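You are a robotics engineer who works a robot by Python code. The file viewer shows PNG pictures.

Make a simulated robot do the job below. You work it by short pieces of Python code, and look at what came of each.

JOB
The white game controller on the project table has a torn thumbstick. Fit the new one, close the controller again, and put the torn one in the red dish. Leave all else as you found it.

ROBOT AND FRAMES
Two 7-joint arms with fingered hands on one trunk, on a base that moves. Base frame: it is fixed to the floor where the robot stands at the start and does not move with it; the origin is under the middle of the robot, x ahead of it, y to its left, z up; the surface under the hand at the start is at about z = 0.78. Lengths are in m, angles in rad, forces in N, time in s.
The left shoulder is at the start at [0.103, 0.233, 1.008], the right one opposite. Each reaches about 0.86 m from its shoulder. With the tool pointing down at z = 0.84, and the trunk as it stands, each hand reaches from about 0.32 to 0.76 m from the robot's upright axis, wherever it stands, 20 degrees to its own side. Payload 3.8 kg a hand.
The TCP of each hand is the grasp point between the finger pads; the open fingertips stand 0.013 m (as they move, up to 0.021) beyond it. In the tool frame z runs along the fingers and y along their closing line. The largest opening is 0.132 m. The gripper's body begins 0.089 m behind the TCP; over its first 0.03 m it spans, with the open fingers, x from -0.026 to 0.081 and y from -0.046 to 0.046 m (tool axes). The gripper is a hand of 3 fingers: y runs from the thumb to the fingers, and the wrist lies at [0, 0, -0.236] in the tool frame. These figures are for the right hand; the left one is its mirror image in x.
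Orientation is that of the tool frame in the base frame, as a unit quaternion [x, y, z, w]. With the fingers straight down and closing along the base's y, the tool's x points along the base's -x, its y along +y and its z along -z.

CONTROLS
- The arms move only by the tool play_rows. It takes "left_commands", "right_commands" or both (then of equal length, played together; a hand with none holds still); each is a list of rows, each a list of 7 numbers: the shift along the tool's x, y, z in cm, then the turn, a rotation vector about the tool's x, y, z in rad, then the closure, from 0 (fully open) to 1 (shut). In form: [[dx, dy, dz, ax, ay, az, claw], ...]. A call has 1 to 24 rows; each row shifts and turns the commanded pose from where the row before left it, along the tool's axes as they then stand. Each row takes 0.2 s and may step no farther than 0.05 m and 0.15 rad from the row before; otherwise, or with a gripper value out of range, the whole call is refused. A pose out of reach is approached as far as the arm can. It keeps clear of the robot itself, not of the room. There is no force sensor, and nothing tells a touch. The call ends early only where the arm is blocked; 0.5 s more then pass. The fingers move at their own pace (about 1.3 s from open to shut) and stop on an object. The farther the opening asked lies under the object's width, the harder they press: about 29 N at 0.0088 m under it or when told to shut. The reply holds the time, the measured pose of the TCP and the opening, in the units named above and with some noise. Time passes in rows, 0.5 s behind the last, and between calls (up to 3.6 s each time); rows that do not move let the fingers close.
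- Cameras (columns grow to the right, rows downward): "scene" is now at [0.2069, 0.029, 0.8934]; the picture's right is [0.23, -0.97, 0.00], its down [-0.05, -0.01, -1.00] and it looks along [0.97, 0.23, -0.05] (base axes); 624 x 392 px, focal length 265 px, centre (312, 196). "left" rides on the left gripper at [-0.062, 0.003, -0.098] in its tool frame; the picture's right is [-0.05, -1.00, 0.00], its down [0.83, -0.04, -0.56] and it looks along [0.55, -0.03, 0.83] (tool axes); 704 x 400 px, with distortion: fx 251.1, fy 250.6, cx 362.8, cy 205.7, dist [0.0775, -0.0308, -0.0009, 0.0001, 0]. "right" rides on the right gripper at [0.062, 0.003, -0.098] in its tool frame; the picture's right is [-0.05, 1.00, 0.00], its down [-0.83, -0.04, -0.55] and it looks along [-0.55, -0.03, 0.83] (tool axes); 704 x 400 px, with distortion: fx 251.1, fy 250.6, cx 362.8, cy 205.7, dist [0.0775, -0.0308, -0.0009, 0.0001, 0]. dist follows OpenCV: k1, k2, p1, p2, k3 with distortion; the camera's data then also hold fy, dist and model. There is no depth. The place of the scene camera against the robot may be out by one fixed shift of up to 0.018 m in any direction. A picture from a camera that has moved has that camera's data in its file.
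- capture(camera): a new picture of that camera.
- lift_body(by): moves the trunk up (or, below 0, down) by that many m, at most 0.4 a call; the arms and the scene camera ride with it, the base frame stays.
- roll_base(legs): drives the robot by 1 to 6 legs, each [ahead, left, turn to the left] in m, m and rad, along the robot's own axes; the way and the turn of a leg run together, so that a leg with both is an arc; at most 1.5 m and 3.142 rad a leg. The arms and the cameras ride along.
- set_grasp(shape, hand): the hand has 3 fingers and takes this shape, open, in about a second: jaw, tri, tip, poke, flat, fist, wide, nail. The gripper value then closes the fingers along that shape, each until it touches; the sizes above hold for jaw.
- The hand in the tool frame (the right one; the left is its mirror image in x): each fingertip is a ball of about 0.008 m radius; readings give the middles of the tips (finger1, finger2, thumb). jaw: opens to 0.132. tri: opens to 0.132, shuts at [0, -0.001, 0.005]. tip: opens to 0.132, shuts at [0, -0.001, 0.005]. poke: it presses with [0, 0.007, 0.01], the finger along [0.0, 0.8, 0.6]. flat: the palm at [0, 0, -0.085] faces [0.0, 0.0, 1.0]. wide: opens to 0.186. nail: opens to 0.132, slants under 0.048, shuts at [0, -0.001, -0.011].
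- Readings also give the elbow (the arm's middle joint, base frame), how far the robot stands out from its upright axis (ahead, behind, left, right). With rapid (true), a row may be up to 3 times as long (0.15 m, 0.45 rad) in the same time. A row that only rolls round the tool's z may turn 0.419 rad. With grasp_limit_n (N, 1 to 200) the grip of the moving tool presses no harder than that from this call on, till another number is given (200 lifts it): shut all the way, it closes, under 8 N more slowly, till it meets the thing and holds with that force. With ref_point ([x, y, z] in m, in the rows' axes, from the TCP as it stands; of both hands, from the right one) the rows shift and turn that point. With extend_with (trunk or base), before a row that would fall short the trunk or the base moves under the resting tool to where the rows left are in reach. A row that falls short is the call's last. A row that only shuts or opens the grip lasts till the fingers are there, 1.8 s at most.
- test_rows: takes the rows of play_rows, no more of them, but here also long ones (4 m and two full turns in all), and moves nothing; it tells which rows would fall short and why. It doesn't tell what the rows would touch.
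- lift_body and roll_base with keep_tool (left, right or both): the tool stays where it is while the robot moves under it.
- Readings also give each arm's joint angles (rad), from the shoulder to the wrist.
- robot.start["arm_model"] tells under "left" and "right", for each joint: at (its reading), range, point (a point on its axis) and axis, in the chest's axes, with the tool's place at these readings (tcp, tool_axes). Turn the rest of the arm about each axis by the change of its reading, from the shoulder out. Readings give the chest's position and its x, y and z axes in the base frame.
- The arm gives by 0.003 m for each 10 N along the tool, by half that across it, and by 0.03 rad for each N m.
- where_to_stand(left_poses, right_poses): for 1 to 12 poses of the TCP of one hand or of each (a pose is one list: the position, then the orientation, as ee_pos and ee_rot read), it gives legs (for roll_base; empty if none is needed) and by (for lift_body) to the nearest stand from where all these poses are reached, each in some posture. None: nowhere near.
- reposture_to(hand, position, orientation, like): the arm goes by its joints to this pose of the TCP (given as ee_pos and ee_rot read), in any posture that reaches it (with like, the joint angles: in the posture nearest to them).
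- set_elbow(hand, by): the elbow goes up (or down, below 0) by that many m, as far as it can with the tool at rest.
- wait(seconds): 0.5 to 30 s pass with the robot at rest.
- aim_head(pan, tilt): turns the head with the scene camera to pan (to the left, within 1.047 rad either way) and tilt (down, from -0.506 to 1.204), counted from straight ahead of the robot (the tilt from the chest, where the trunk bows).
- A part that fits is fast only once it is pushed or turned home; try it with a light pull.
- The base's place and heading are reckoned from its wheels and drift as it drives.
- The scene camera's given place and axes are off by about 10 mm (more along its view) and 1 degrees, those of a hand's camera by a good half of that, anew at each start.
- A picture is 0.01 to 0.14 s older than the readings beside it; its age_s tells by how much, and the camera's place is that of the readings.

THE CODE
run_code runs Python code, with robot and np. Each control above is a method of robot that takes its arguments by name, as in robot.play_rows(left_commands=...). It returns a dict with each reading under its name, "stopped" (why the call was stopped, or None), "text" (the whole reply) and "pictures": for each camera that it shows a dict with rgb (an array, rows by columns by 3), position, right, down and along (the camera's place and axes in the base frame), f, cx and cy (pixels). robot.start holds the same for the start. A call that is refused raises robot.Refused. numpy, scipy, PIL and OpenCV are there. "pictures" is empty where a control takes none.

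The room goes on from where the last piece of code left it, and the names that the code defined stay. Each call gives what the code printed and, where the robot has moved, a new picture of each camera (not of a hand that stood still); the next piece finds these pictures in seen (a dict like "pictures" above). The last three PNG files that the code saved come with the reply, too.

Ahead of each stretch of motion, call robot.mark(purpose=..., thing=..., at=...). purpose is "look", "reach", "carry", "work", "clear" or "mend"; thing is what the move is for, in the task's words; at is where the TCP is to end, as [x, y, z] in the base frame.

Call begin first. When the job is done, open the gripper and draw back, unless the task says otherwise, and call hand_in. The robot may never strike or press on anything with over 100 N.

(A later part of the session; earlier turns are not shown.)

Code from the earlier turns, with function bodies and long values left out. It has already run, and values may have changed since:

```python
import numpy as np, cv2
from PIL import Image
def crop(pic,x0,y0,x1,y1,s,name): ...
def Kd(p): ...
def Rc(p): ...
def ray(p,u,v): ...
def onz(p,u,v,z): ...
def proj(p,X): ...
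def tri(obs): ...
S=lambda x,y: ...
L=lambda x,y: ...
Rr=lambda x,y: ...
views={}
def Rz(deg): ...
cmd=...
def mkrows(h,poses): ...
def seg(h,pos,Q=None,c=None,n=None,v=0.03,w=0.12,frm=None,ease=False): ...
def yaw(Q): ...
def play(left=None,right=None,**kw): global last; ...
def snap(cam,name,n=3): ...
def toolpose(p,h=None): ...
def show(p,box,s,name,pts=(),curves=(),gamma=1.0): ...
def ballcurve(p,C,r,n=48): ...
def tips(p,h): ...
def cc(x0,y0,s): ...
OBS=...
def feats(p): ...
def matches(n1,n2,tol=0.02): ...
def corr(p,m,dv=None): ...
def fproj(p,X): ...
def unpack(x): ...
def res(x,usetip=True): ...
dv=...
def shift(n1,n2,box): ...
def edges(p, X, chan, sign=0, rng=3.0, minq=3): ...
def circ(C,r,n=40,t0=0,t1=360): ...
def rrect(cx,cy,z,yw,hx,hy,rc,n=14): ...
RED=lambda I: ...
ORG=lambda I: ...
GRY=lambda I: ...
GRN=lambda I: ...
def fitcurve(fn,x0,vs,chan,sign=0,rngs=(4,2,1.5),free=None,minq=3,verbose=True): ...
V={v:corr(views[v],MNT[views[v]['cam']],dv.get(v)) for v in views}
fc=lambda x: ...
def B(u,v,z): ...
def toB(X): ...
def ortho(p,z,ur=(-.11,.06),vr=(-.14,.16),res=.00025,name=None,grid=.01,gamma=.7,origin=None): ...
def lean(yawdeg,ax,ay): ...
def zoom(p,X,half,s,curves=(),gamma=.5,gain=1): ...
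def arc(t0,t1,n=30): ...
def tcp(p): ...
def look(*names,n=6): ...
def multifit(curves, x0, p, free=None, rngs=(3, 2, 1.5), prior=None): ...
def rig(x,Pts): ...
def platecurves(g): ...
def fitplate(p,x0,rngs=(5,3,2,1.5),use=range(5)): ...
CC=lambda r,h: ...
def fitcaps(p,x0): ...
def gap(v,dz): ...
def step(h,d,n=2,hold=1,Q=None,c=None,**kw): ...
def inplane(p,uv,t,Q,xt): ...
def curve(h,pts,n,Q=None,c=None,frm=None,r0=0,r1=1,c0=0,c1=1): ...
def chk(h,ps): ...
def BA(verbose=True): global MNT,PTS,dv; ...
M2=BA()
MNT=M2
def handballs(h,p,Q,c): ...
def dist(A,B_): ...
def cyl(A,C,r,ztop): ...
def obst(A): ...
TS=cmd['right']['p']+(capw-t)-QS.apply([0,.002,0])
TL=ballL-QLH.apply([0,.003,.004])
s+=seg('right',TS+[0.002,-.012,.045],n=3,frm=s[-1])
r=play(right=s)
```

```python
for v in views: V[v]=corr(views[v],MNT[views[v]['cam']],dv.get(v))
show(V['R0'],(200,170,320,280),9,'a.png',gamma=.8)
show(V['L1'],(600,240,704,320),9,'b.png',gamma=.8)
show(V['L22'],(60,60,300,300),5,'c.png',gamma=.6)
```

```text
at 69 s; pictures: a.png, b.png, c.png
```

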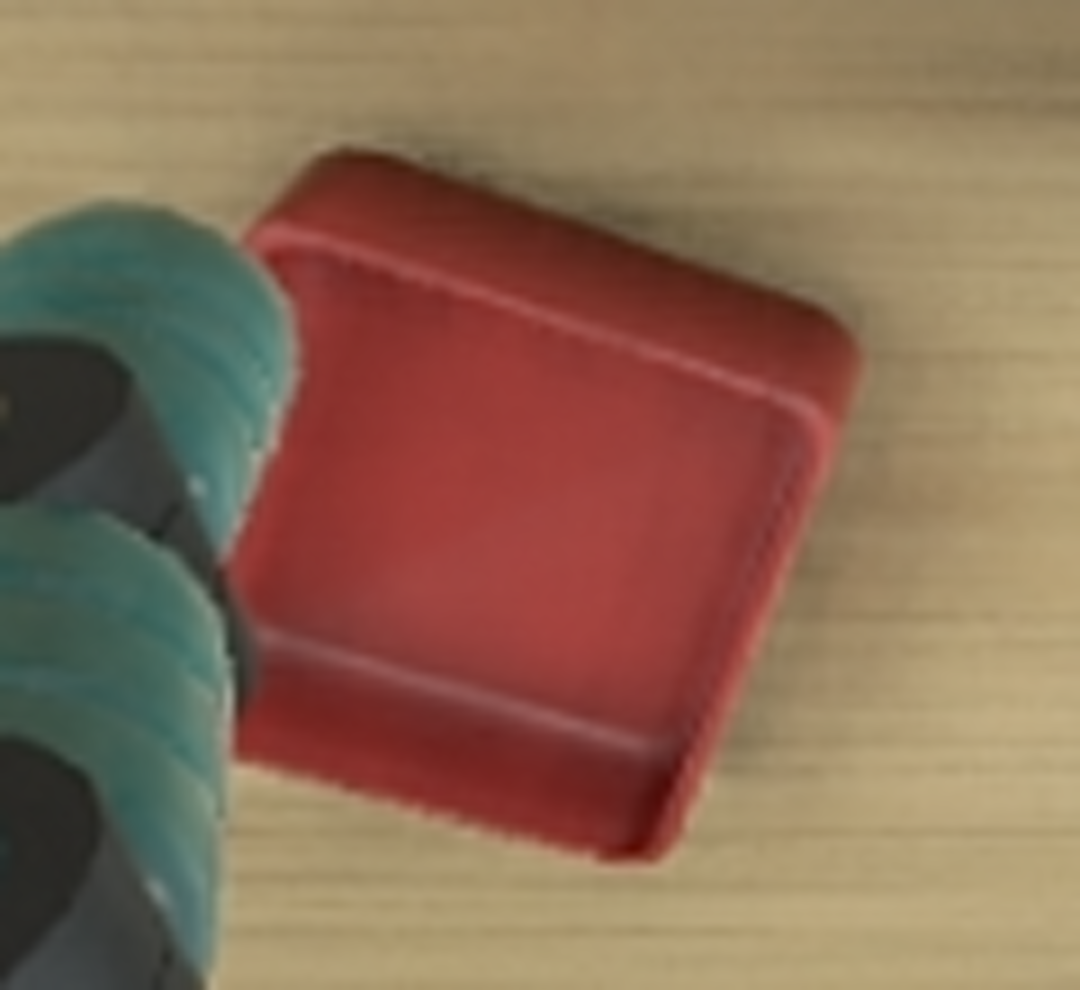

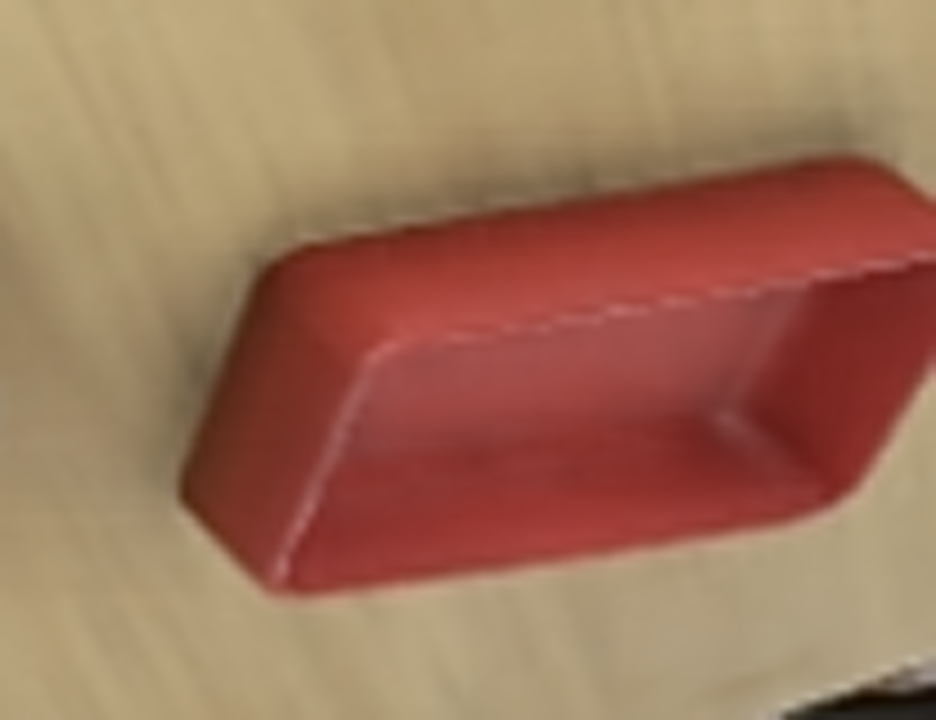

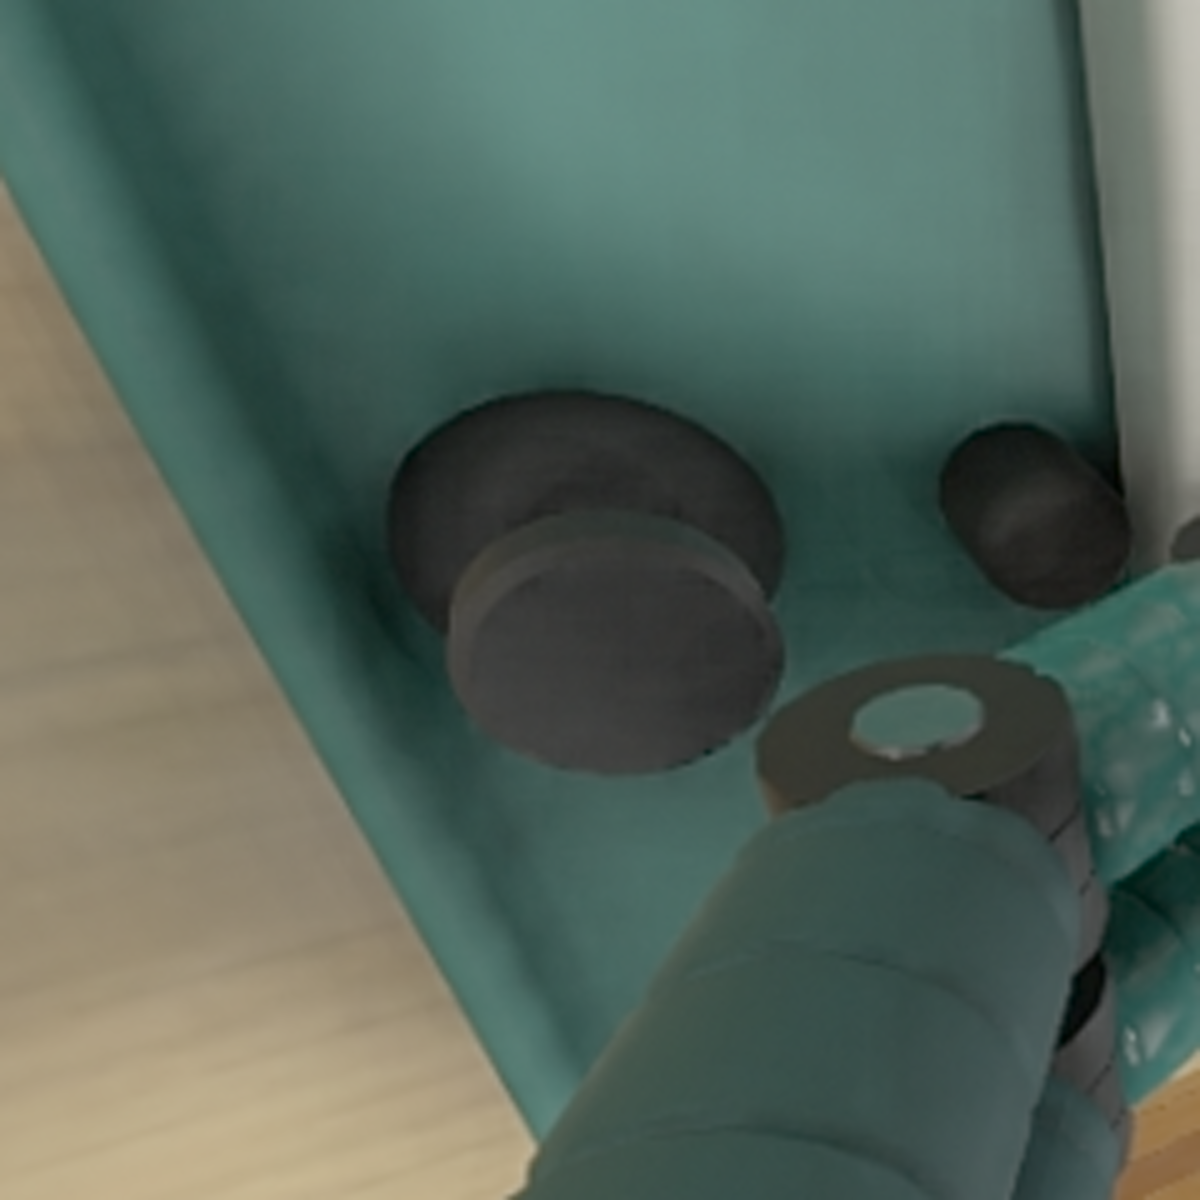

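```python
ra=cc(200,170,9); la=cc(600,240,9)
cs=[tri([(V['R0'],*ra(*a_)),(V['L1'],*la(*b_))]) for a_,b_ in (((822,418),(378,350)),((270,233),(277,590)))]
print(cs); zr=np.mean([c_[0][2] for c_ in cs])
c1,c2,c3=onz(V['R0'],*ra(822,418),zr),onz(V['R0'],*ra(270,233),zr),onz(V['R0'],*ra(650,856),zr); print(c1,c2,c3,(c2+c3)/2)
print('bottom',onz(V['R0'],*ra(345,150),.782),onz(V['R0'],*ra(845,325),.782),'floor',[onz(V['R0'],*ra(665,752),z_) for z_ in(.782,.786)])
DISH=(c2+c3)/2
print('new cap',tri([(V['L22'],*cc(60,60,5)(617,665)),(V['L1'],*OBS['L1']['new']),(V['R18'],*OBS['R18']['new']),(V['R7'],*OBS['R7']['new'])]))
dd=c3-c1; ywd=np.degrees(np.arctan2(dd[1],dd[0]))+90; print(ywd,np.linalg.norm(dd),np.linalg.norm(c2-c1))
QD=Rz(ywd); TD=np.r_[DISH[:2]-0.006*dd[:2]/np.linalg.norm(dd),.8085]
sr=curve('right',[[.57,-.07,.895],[.67,-.29,.885],TD+[-.003,.006,.04],TD+[0,0,.022]],15,QD)
chk('right',sr)
print(robot.test_rows(right_commands=mkrows('right',sr+seg('right',TD,frm=sr[-1],n=2)))['text'])
```

```text
[(array([ 0.6792, -0.3055,  0.8038]), [0.0008, 0.0008]), (array([ 0.6504, -0.3621,  0.8038]), [0.001, 0.001])]
[ 0.6783 -0.3052  0.8038] [ 0.6492 -0.3615  0.8038] [ 0.752  -0.3439  0.8038] [ 0.7006 -0.3527  0.8038]
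bottom [ 0.6506 -0.3623  0.782 ] [ 0.6791 -0.3075  0.782 ] floor [array([ 0.7533, -0.3486,  0.782 ]), array([ 0.7494, -0.3465,  0.786 ])]
new cap (array([0.5292, 0.1135, 0.8087]), [0.0025, 0.0019, 0.0008, 0.0003])
62.283150066830984 0.08324197883871219 0.06332437963414095
right 15 max step cm 4.31 rad 0.047
every row is in reach
right fingertips at the last pose, as now bent (base frame): [[0.68, -0.354, 0.803], [0.692, -0.333, 0.802], [0.708, -0.355, 0.803]]
at 71 s; pictures: scene
```

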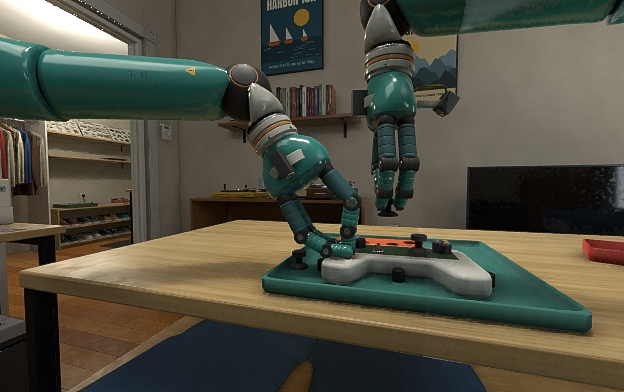

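```python
TD=np.r_[DISH[:2]-0.001*dd[:2]/np.linalg.norm(dd),.8095]
sr=curve('right',[[.57,-.07,.895],[.67,-.29,.885],TD+[-.003,.006,.04],TD+[0,0,.02]],17,QD)
QN=Rz(92); NEW=np.array([.529,.1125,.8088]); TN=NEW-QN.apply([0,.001,0])+[0,0,.002]
hold=(cmd['left']['p'],cmd['left']['R'],1.0)
sl=seg('left',TL+[0,.003,.012],n=2)
sl+=curve('left',[TL+[.004,.025,.032],TN+[0,-.004,.04],TN+[0,0,.028]],15,QN,.70,frm=sl[-1],c0=.25,c1=.9)
chk('left',sl);chk('right',sr)
print(np.array([dist(handballs('left',*a_),handballs('right',*b_))[0] for a_,b_ in zip(sl,sr)]))
print([min(v for k_,v in obst(handballs('left',*a_)).items() if k_ in('dpad','new')) for a_ in sl])
print(robot.test_rows(left_commands=mkrows('left',sl),right_commands=mkrows('right',sr+seg('right',TD,frm=sr[-1],n=2))[:len(sl)])['text'])
robot.mark(purpose='carry',thing="the torn thumbstick, to the red dish",at=[float(x) for x in TD])
r=play(left=sl+[sl[-1]],right=sr+[sr[-1]])
look('R26','S26',n=2); look('L26',n=5)
print(r['right_joint angles'],r['left_joint angles'],r['right_fingertips'],r['left_fingertips'])
p=V['R26']; show(p,(250,80,480,300),5,'a.png',gamma=.7,pts=fproj(p,[c1,c2,c3,c2+c3-c1]))
p=V['L26']; t,Q=tcp(views['L26']); show(p,(250,80,480,300),5,'b.png',gamma=.6,curves=[ballcurve(p,t+Q.apply(c),.008) for c in r['left_fingertips']]+[fproj(p,circ(NEW,.0088))])
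```

```text
left 17 max step cm 0.96 rad 0.117
right 17 max step cm 3.83 rad 0.042
[0.024  0.038  0.0544 0.0751 0.1003 0.1316 0.1666 0.2025 0.2403 0.2784
 0.3141 0.3445 0.3708 0.3832 0.3866 0.3851 0.381 ]
[np.float64(0.0188), np.float64(0.0199), np.float64(0.0217), np.float64(0.0245), np.float64(0.0284), np.float64(0.0329), np.float64(0.039), np.float64(0.0352), np.float64(0.0309), np.float64(0.0284), np.float64(0.0273), np.float64(0.0267), np.float64(0.0268), np.float64(0.027), np.float64(0.0262), np.float64(0.025), np.float64(0.0233)]
every row is in reach
left fingertips at the last pose, as now bent (base frame): [[0.528, 0.125, 0.834], [0.529, 0.101, 0.835], [0.53, 0.113, 0.836]]
right fingertips at the last pose, as now bent (base frame): [[0.684, -0.357, 0.824], [0.695, -0.335, 0.823], [0.712, -0.358, 0.824]]
left t 77.3 cmd [0.53   0.1125 0.8388] meas [0.5291 0.1124 0.8396] rpy [ 0.09  0.24 92.19] open 0.0397 stopped None
right t 77.3 cmd [ 0.6997 -0.3522  0.8295] meas [ 0.7005 -0.3501  0.8275] rpy [-0.06 -0.1  62.16] open 0.0095 stopped None
R26 tcp [ 0.6996 -0.3508  0.8276] [-0.08 -0.08 62.19]
L26 tcp [0.5288 0.1134 0.8395] [ 0.04  0.18 92.09]
[2.028, 0.911, -1.236, 0.555, -1.593, 1.651, 0.583] [2.14, 1.031, -1.379, 1.724, -1.401, 1.539, 1.204] [[0.0128, 0.0109, 0.0043], [-0.0118, 0.0103, 0.0044], [-0.0002, -0.0139, 0.0037]] [[-0.0116, 0.0269, 0.0047], [0.012, 0.0272, 0.0044], [-0.0003, -0.0286, 0.0042]]
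at 77 s; pictures: scene, right, left, a.png, b.png
```

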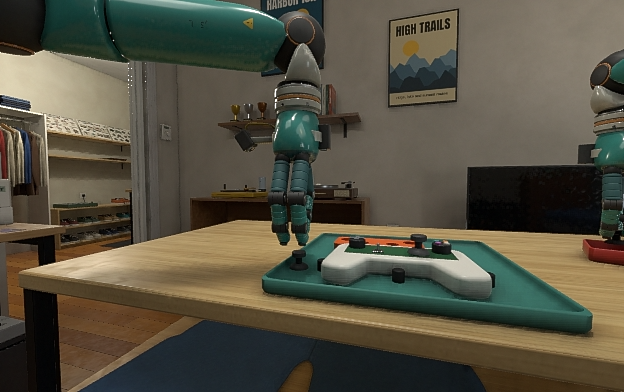

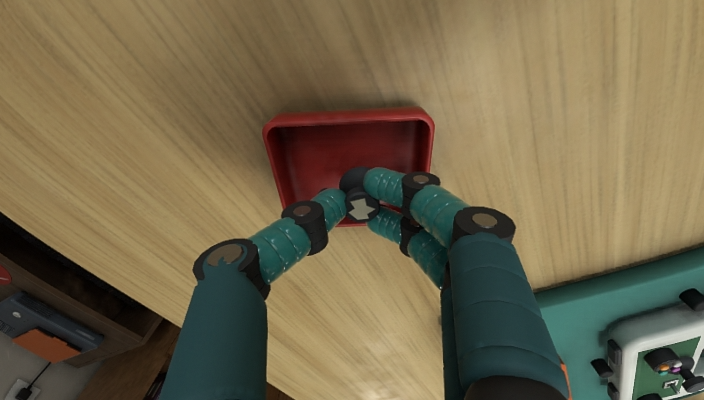

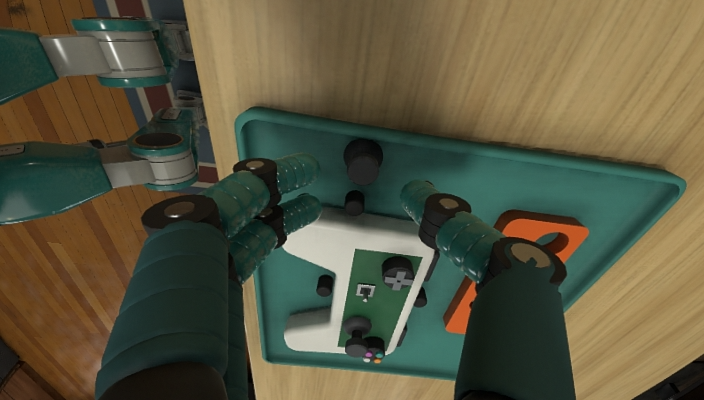

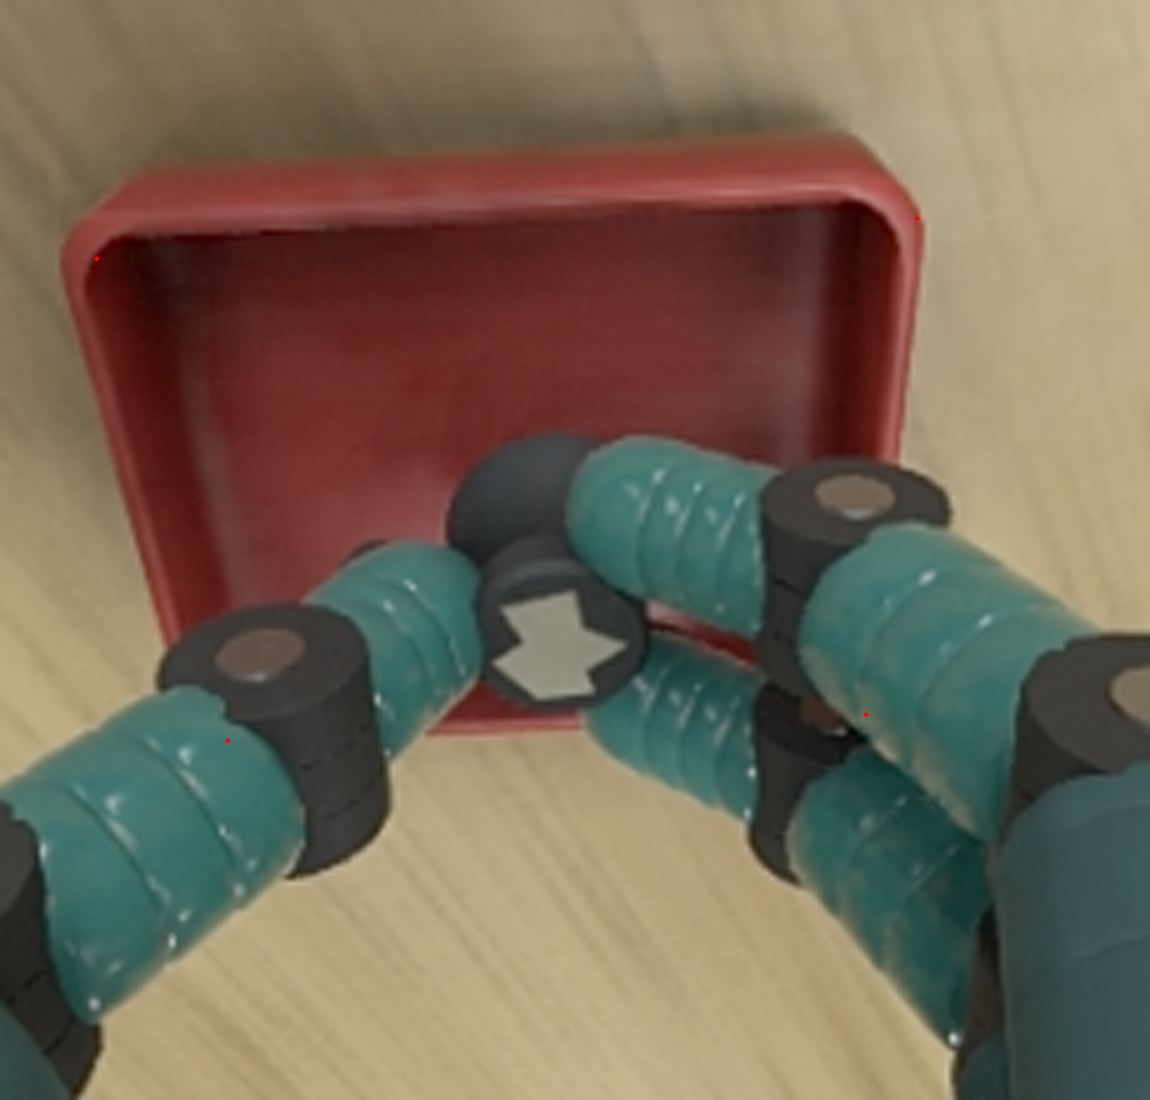

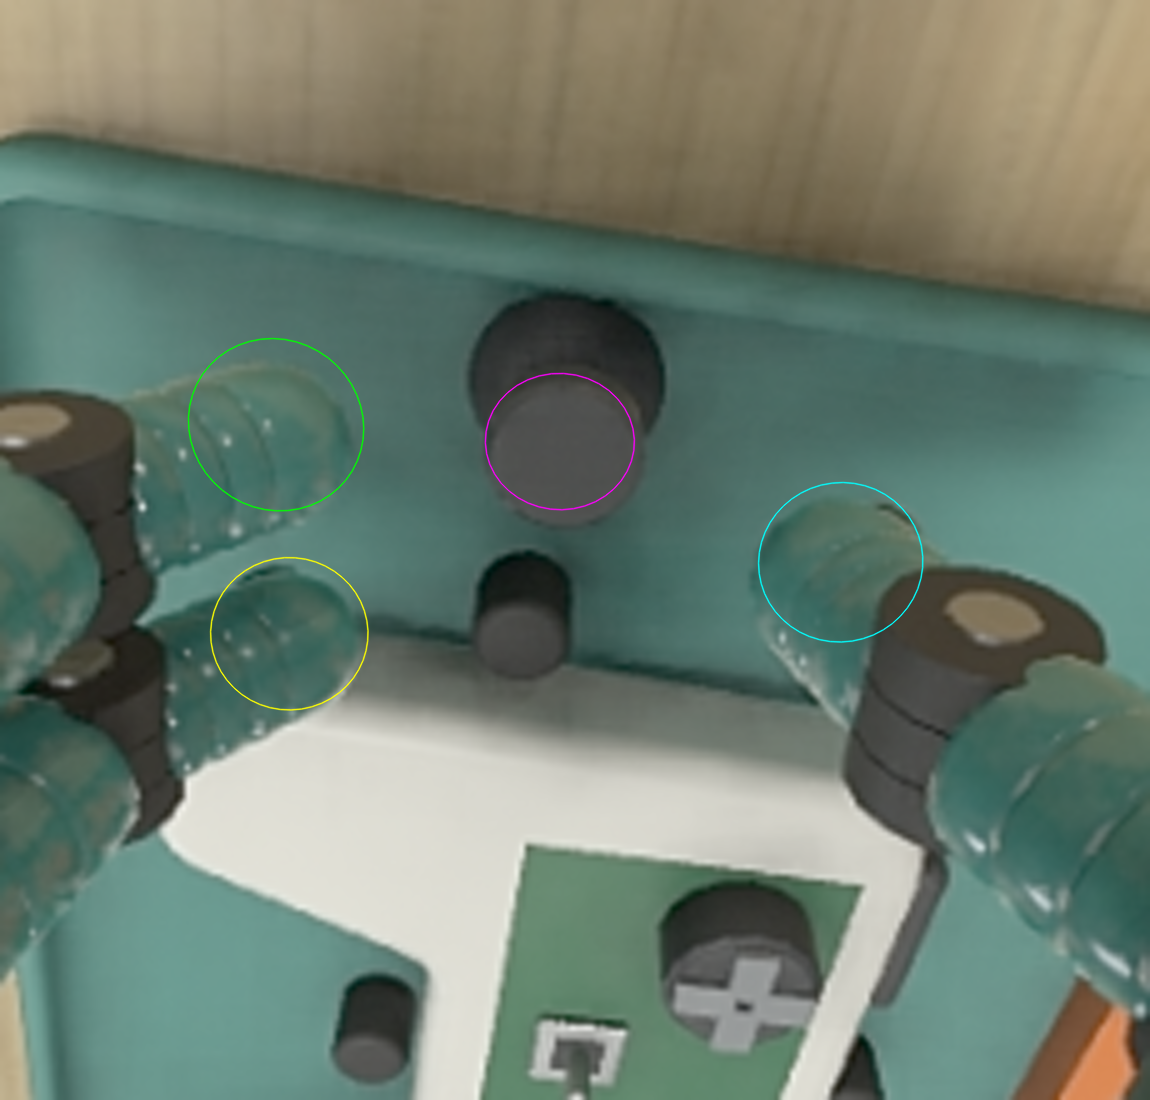

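```python
TD2=TD+np.r_[0.0015*dd[:2]/np.linalg.norm(dd),0]+[0,-.001,.0008]
s=seg('right',TD2,n=4,ease=True)
r=play(right=s+[s[-1]])
look('R27',n=1)
s=seg('right',TD2,None,.78,n=1)
robot.mark(purpose='clear',thing="the torn thumbstick",at=[.62,-.29,.92])
r=play(right=s); look('R28','S28',n=2)
show(V['R28'],(250,80,480,300),5,'a.png',gamma=.7)
show(V['L26'],(300,220,440,370),8,'b.png',gamma=.7)
```

```text
right t 78.4 cmd [ 0.701  -0.3539  0.8103] meas [ 0.7004 -0.3528  0.81  ] rpy [-0.06 -0.1  62.16] open 0.0095 stopped None
R27 tcp [ 0.6995 -0.3536  0.8089] [ 0.02 -0.01 62.28]
right t 79.6 cmd [ 0.701  -0.3539  0.8103] meas [ 0.7005 -0.353   0.8105] rpy [-0.06 -0.1  62.16] open 0.0291 stopped None
R28 tcp [ 0.6996 -0.3538  0.8093] [-0.02 -0.04 62.26]
at 80 s; pictures: scene, right, a.png, b.png
```

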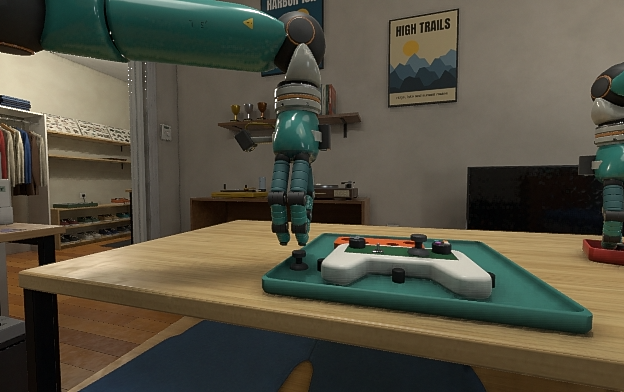

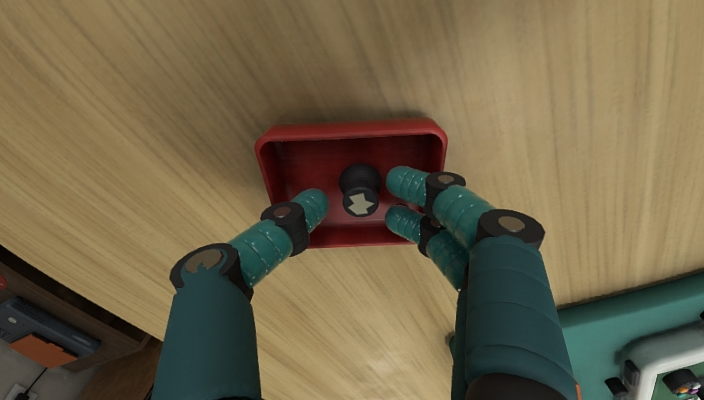

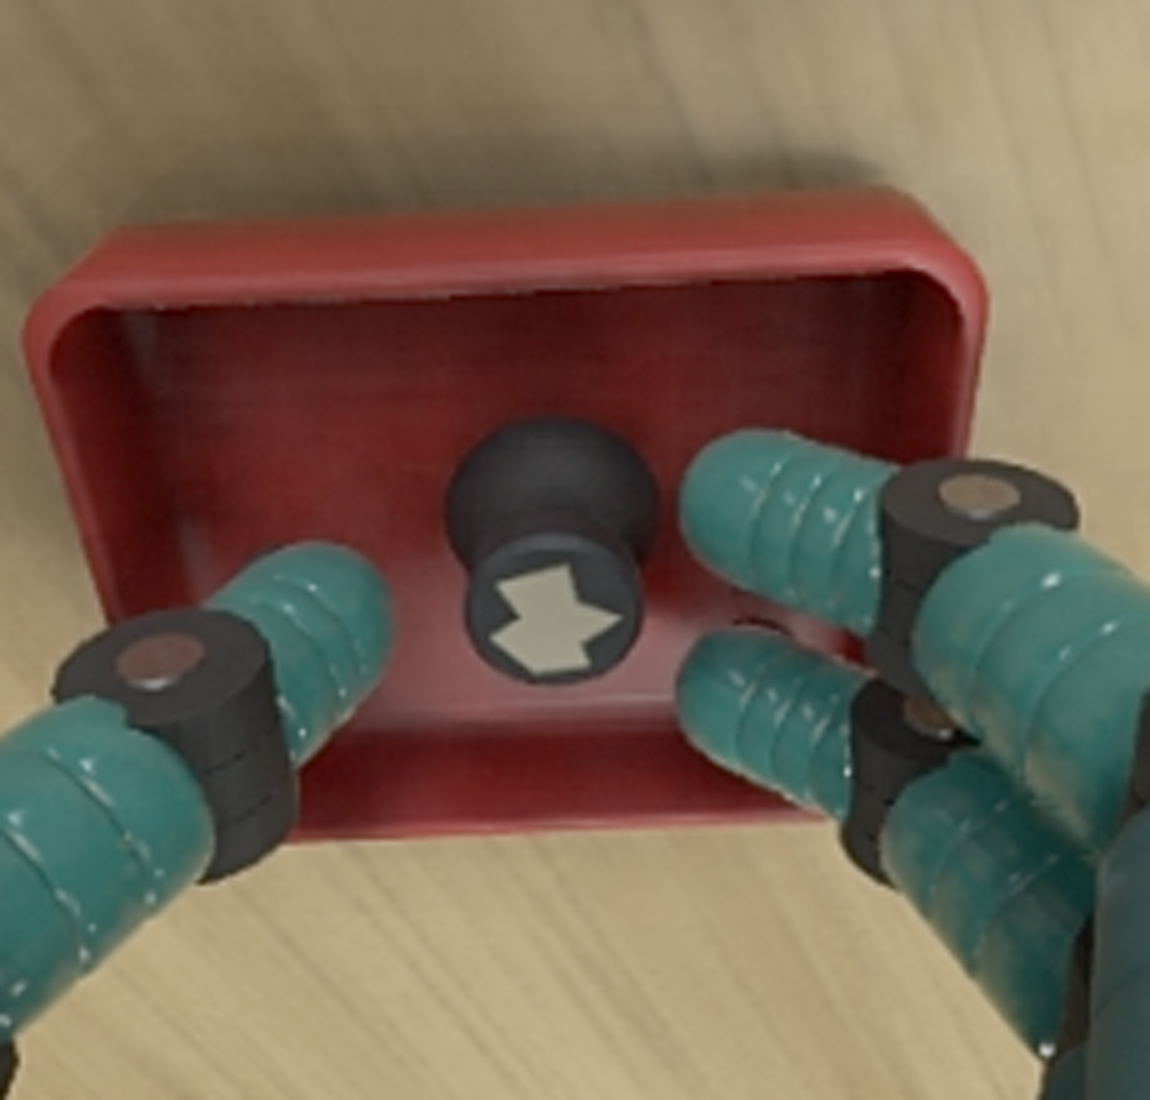

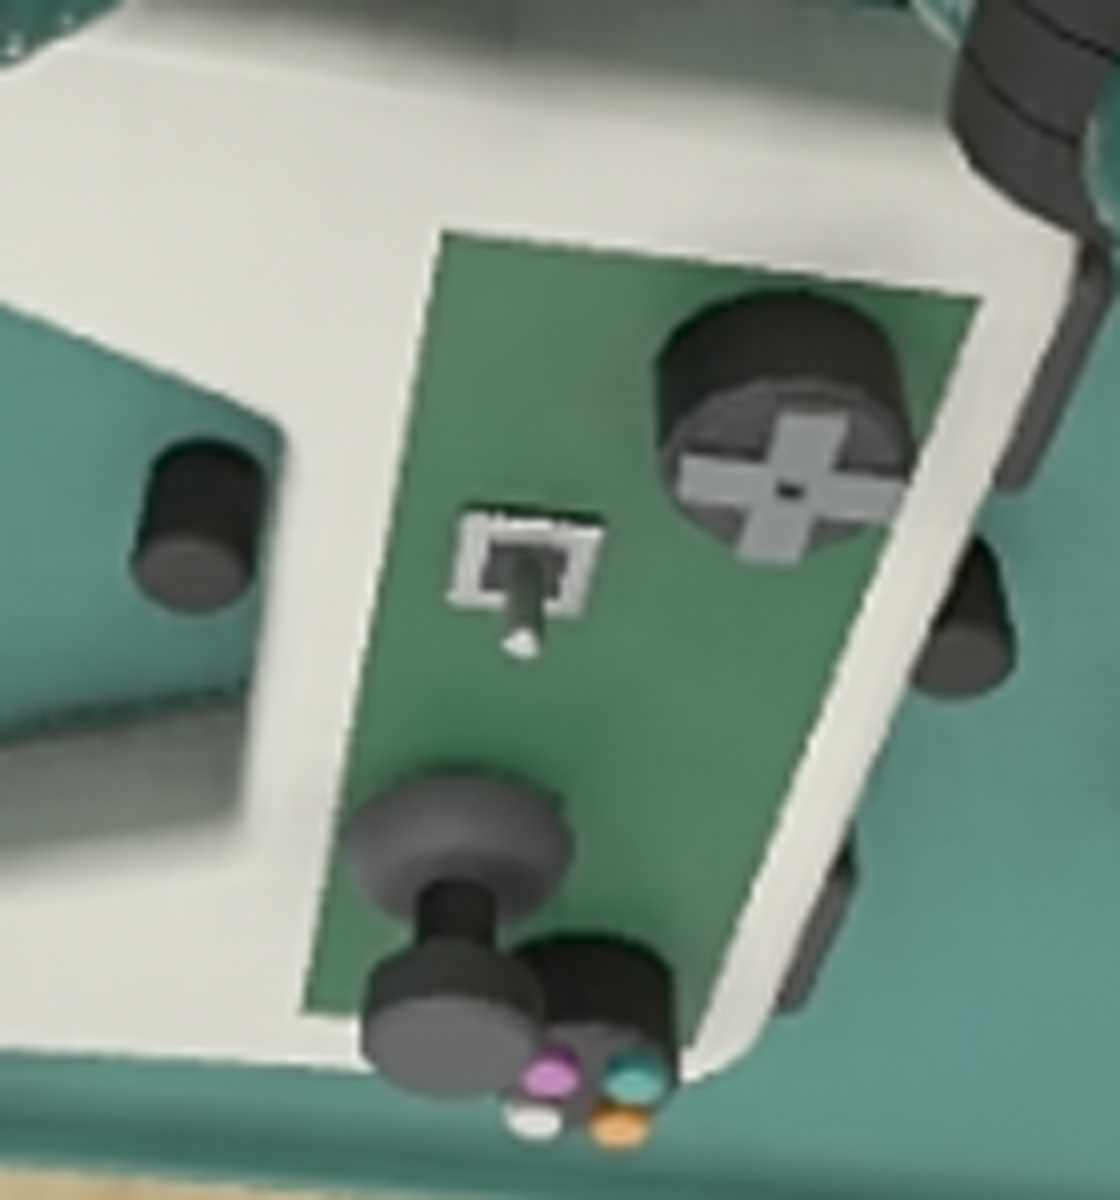

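```python
q=cc(300,220,8); q5=cc(250,80,5); l25=cc(340,30,6); r21=cc(250,60,5); r25=cc(280,100,7)
OBS['L26']=dict(pcbNL=q(442,230),pcbFL=q(985,296),pcbNR=q(302,1012),dpad2=q(790,490),purple2=q(549,1078),cyan2=q(634,1081),white2=q(533,1122),orange2=q(619,1129),good2=q(452,1050),pegN=q(192,574),pegF=q(964,661),post=q(519,643),
   bNL=q(461,513),bFL=q(606,526),bNR=q(446,603),bFR=q(582,615),pegL=q5(522,645),new=q5(567,455))
OBS['L25']=dict(dpad2=l25(258,310),pcbFR=l25(1143,47),post=l25(496,550),bFL=l25(370,448),bFR=l25(497,434),bNL=l25(351,619),cyan2=l25(1138,191),orange2=l25(1192,190),purple2=l25(1090,315),new=cc(60,60,5)(617,665))
OBS['R21']=dict(pcbNL=r21(570,818),dpad2=r21(363,764),torn2=r21(541,655),good2=r21(648,243),pegN=r21(812,419),pegF=r21(178,261))
OBS['R25']=dict(bFR=r25(519,428),bNR=r25(645,454),pegN=r25(917,309),pegF=r25(110,112))
def tipuv(v,i,d=(0,0)):
    p=views[v]; t,Q=tcp(p); return fproj(corr(p,M2[p['cam']]),t+Q.apply(p['read'][p['cam']+'_fingertips'][i]))[0]+d
handtips=[('L26',i,tipuv('L26',i,(-1.3,2.3))) for i in range(3)]*3+[('L11',i,tipuv('L11',i,(-1.5,2.3))) for i in range(3)]*2+[('R21',i,tipuv('R21',i,(0,.3))) for i in range(3)]*3
M3=BA()
```

```text
cost 149.52602047230687 715
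left [ 0.0021  0.0015 -0.0063 -0.0037 -0.0042 -0.0094] [0.0004 0.0003 0.0006 0.0018 0.002  0.0024]
right [ 0.0021 -0.0036 -0.0119 -0.003   0.0052 -0.0009] [0.0006 0.0006 0.0007 0.0035 0.0033 0.0026]
scene [ 0.0065  0.0131 -0.0162  0.0026  0.0133 -0.0049] [0.0023 0.0027 0.0014 0.0078 0.0067 0.004 ]
dpad [0.5619 0.0381 0.8254] [0.0094 0.0542 0.8254]
purple [ 0.5508 -0.0625  0.8257] [ 0.0046 -0.0469  0.8257]
white [ 0.5502 -0.0725  0.8258] [ 0.0045 -0.057   0.8258]
cyan [ 0.5609 -0.0631  0.8258] [ 0.0146 -0.0469  0.8258]
orange [ 0.5603 -0.0732  0.8257] [ 0.0146 -0.057   0.8257]
good [ 0.5385 -0.0374  0.8352] [-0.0093 -0.0226  0.8352]
torn [0.5414 0.0107 0.8358] [-0.0094  0.0256  0.8358]
new [0.5298 0.1128 0.8085] [-0.0273  0.1267  0.8085]
pegL [0.5267 0.0797 0.8007] [-0.0284  0.0935  0.8007]
pegF [ 0.5929 -0.0169  0.801 ] [0.0437 0.0012 0.801 ]
pegN [ 0.507  -0.0115  0.8007] [-0.0423  0.0013  0.8007]
white2 [ 0.5504 -0.0725  0.8257] [ 0.0047 -0.0569  0.8257]
orange2 [ 0.5604 -0.0729  0.8257] [ 0.0147 -0.0567  0.8257]
purple2 [ 0.551  -0.0624  0.8257] [ 0.0047 -0.0468  0.8257]
cyan2 [ 0.561  -0.0629  0.8258] [ 0.0147 -0.0467  0.8258]
good2 [ 0.5384 -0.0373  0.8352] [-0.0094 -0.0226  0.8352]
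torn2 [0.5411 0.0111 0.8359] [-0.0097  0.0259  0.8359]
dpad2 [0.5618 0.0387 0.8254] [0.0092 0.0548 0.8254]
pcbFR [ 0.5707 -0.0808  0.8127] [ 0.0256 -0.0639  0.8127]
pcbNR [ 0.5221 -0.0785  0.8119] [-0.0231 -0.0647  0.8119]
pcbNL [0.5298 0.0534 0.8119] [-0.0237  0.0675  0.8119]
pcbFL [0.5787 0.0506 0.8122] [0.0254 0.0677 0.8122]
post [0.5409 0.0092 0.8212] [-0.0098  0.024   0.8212]
bNL [0.5343 0.0167 0.8128] [-0.0168  0.0311  0.8128]
bFL [0.5484 0.0174 0.8139] [-0.0028  0.0327  0.8139]
bNR [0.534  0.0042 0.8139] [-0.0163  0.0186  0.8139]
bFR [0.5477 0.0035 0.8141] [-0.0027  0.0188  0.8141]
L0 [ 0.1694 -0.4587 -0.9069  0.3704  0.0337 -1.183 ]
L1 [-0.6334  1.3638  1.297   0.6057  0.0751 -2.2197]
L2 [-0.2382 -0.051   0.4055 -0.1415  0.702   2.9221]
R0 [-0.4016 -0.0692  0.3107  0.1853  0.5294 -0.7235]
S0 [ 0.0392  0.0395 -0.0791 -0.2128 -0.0095  0.0618]
R18 [ 0.4643 -0.5583  0.4121 -0.4568 -0.6137  2.2794]
S18 [-0.0832  0.0996 -0.0659 -0.1045  0.1918  0.1325]
R7 [ 1.4783  0.723  -0.4942  0.5687 -0.1352 -0.8324]
L18 [ 0.1345 -0.4049 -1.161   0.6383 -0.356   0.9617]
L12 [ 0.1224 -0.3473  1.1623 -0.5076 -0.0608  0.233 ]
L3 [ 0.6303 -0.0436  0.2967 -0.0923  0.0671  2.3048]
S4 [ 0.0444  0.0392  0.0536  0.2376 -0.1958 -0.031 ]
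L26 [-0.4606  0.3572 -0.5837 -0.1387  0.0372 -1.5852]
L25 [-0.4492 -1.4618 -0.081  -1.1452  0.3281 -0.4247]
R21 [ 1.2754  0.4629  0.2263  0.478  -0.5589 -0.4658]
R25 [-1.2846  0.9501  0.4237  0.9556  0.6666  0.226 ]
S2 [-0.0154 -0.2095  0.0619  0.0165 -0.0395 -0.3061]
table 0.7803798618043822
at 80 s; pictures: none, as the robot has not moved
```

```python
MNT=M3
for v in views: V[v]=corr(views[v],MNT[views[v]['cam']])
p=V['L26']; t,Q=tcp(views['L26'])
def stickc(x): 
    return [rig(x,circ([0,0,-.0008],.0095,30,175,365)),rig(x,circ([0,0,-.0215],.013,36,-20,200))]
xs_,md,n=multifit([(lambda x,i=i:stickc(x)[i],GRN,0) for i in range(2)],[*PTS['new'],0,0,0],p,free=[0,1,2],rngs=(3,2,1.5)); print(xs_,md,n,t)
Image.fromarray(zoom(p,xs_[:3]-[0,0,.01],35,10,stickc(xs_))).save('a.png')
print(onz(p,*OBS['L26']['new'],.8085+.0006))
```

```text
[0.5302 0.1121 0.8103 0.     0.     0.    ] 0.181323646329058 64 [0.5288 0.1134 0.8395]
[0.5304 0.1124 0.8091]
at 80 s; pictures: a.png
```

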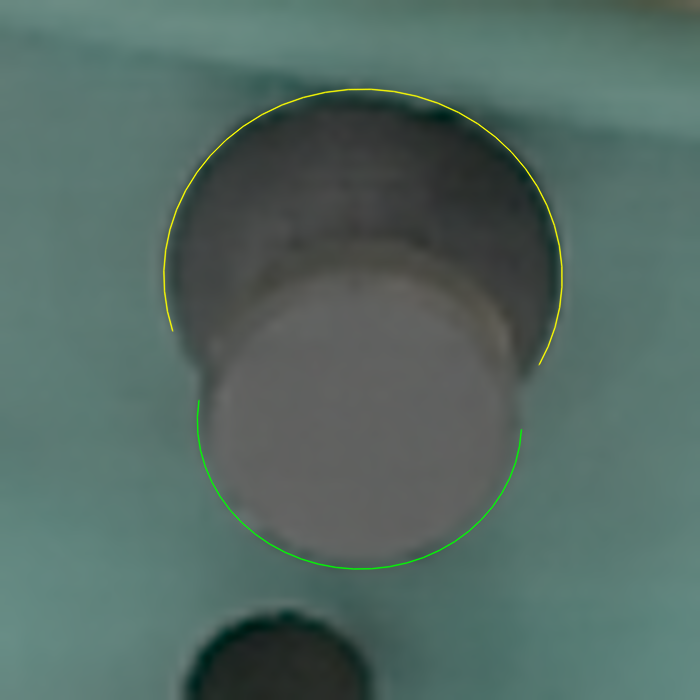

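```python
TN=cmd['left']['p']+(np.array([.5303,.1122,.8112])-QN.apply([0,.0015,0])-t); print(TN)
robot.mark(purpose='reach',thing="the new thumbstick",at=[float(x) for x in TN])
sr=seg('right',TD2+[0,0,.03],n=3); sr+=curve('right',[[.68,-.335,.87],[.58,-.21,.90]],9,Rz(75),frm=sr[-1])
sl=seg('left',TN,c=.745,n=7,ease=True)
r=play(left=sl,right=sr)
look('L29','R29','S29',n=5); print(r['left_fingertips'])
p=V['L29']; t,Q=tcp(views['L29'])
xs_,md,n=multifit([(lambda x,i=i:stickc(x)[i],GRN,0) for i in range(2)],[*PTS['new'],0,0,0],p,free=[0,1,2],rngs=(3,2,1.5)); print(xs_,md,n,'in hand',Q.inv().apply(xs_[:3]-t))
show(p,(270,120,450,270),7,'a.png',gamma=.6,curves=[ballcurve(p,t+Q.apply(c),.008) for c in r['left_fingertips']]+[fproj(p,c) for c in stickc(xs_)])
show(V['S29'],(255,215,345,295),11,'b.png',gamma=.7)
```

```text
[0.533  0.1113 0.8105]
left t 82.5 cmd [0.533  0.1113 0.8105] meas [0.5331 0.1113 0.8117] rpy [ 0.    0.16 92.19] open 0.0343 stopped None
right t 82.5 cmd [ 0.58 -0.21  0.9 ] meas [ 0.5802 -0.2097  0.8999] rpy [ 0.09 -0.07 74.73] open 0.03 stopped None
L29 tcp [0.5324 0.1129 0.8117] [ 0.04  0.14 92.04]
R29 tcp [ 0.5798 -0.2109  0.899 ] [ 0.2   0.05 74.87]
[[-0.012, 0.0252, 0.0049], [0.0116, 0.0247, 0.0051], [-0.0003, -0.0265, 0.0043]]
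[0.5303 0.1122 0.8105 0.     0.     0.    ] 0.18617927862741923 47 in hand [0.0006 0.0021 0.0012]
at 82 s; pictures: scene, right, left, a.png, b.png
```

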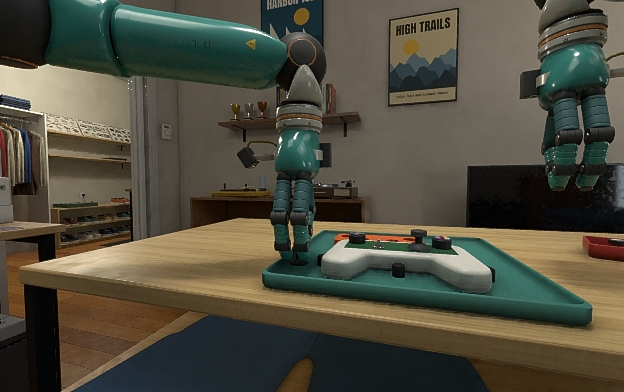

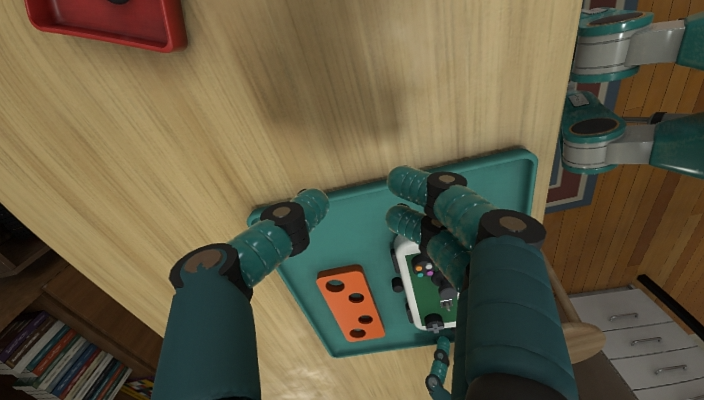

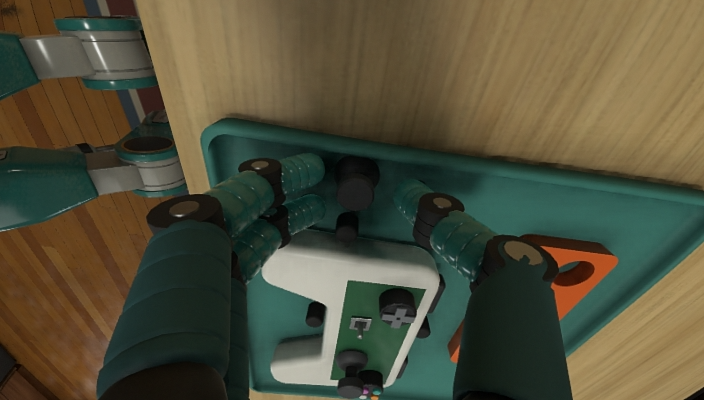

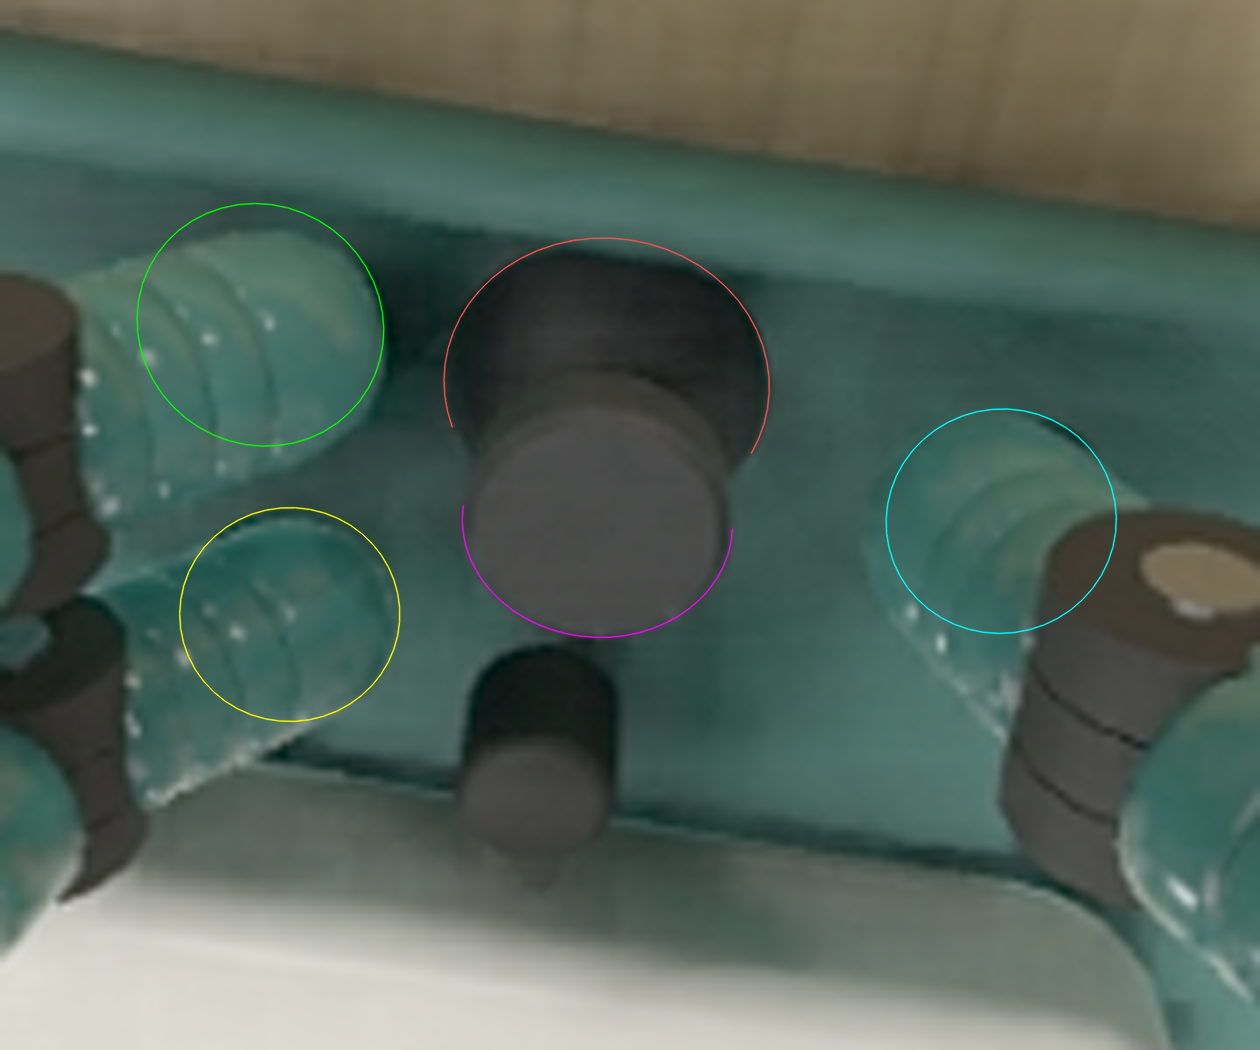

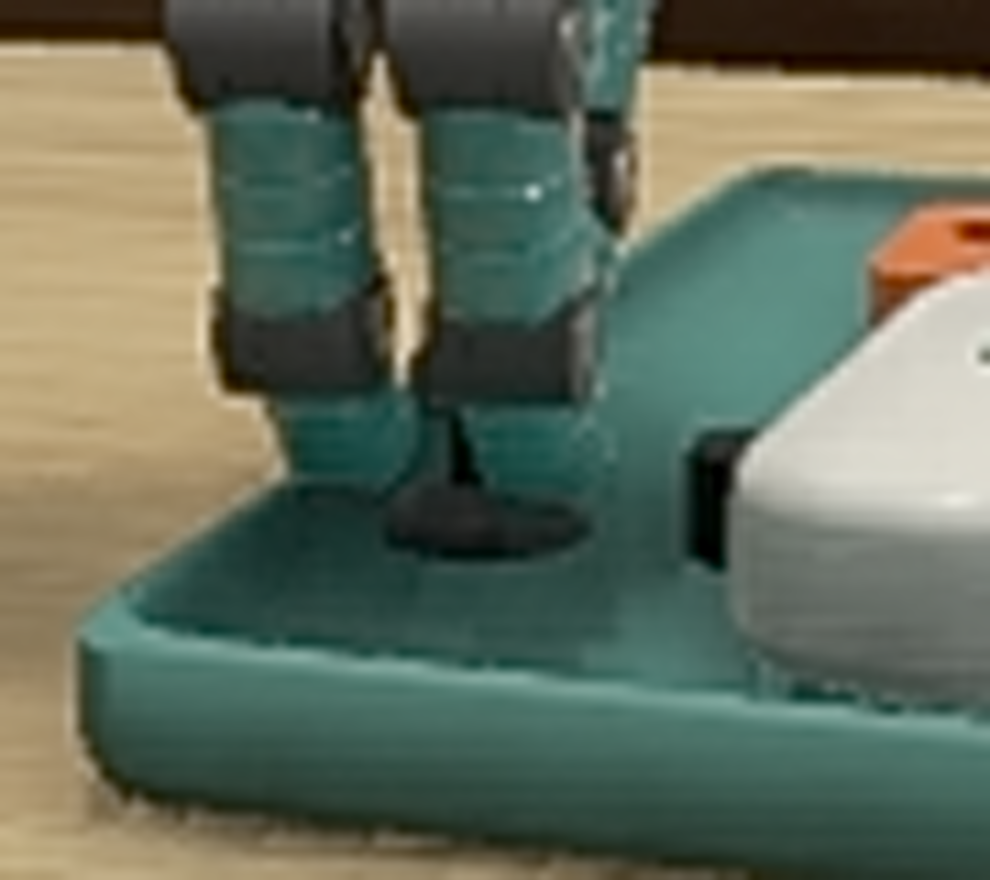

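```python
s=seg('left',cmd['left']['p']+[-.0004,-.0007,-.0017],n=1); s+=seg('left',s[-1][0],None,1.0,n=1,frm=s[-1])
r=play(left=s+[s[-1]],grasp_limit_n=16); print(r['left_fingertips'])
look('L30',n=4); look('S30',n=2)
p=V['L30']; t,Q=tcp(views['L30'])
show(p,(270,120,450,270),7,'a.png',gamma=.5)
show(V['S30'],(255,215,345,295),11,'b.png',gamma=.7)
```

```text
left t 84.4 cmd [0.5326 0.1106 0.8088] meas [0.5316 0.1101 0.8092] rpy [ 0.    0.16 92.19] open 0.009 stopped None
[[-0.0123, 0.0168, 0.0044], [0.0116, 0.0071, 0.0032], [-0.0007, -0.0109, 0.0039]]
L30 tcp [0.531  0.1117 0.8085] [ 0.06  0.37 92.02]
at 84 s; pictures: scene, left, a.png, b.png
```

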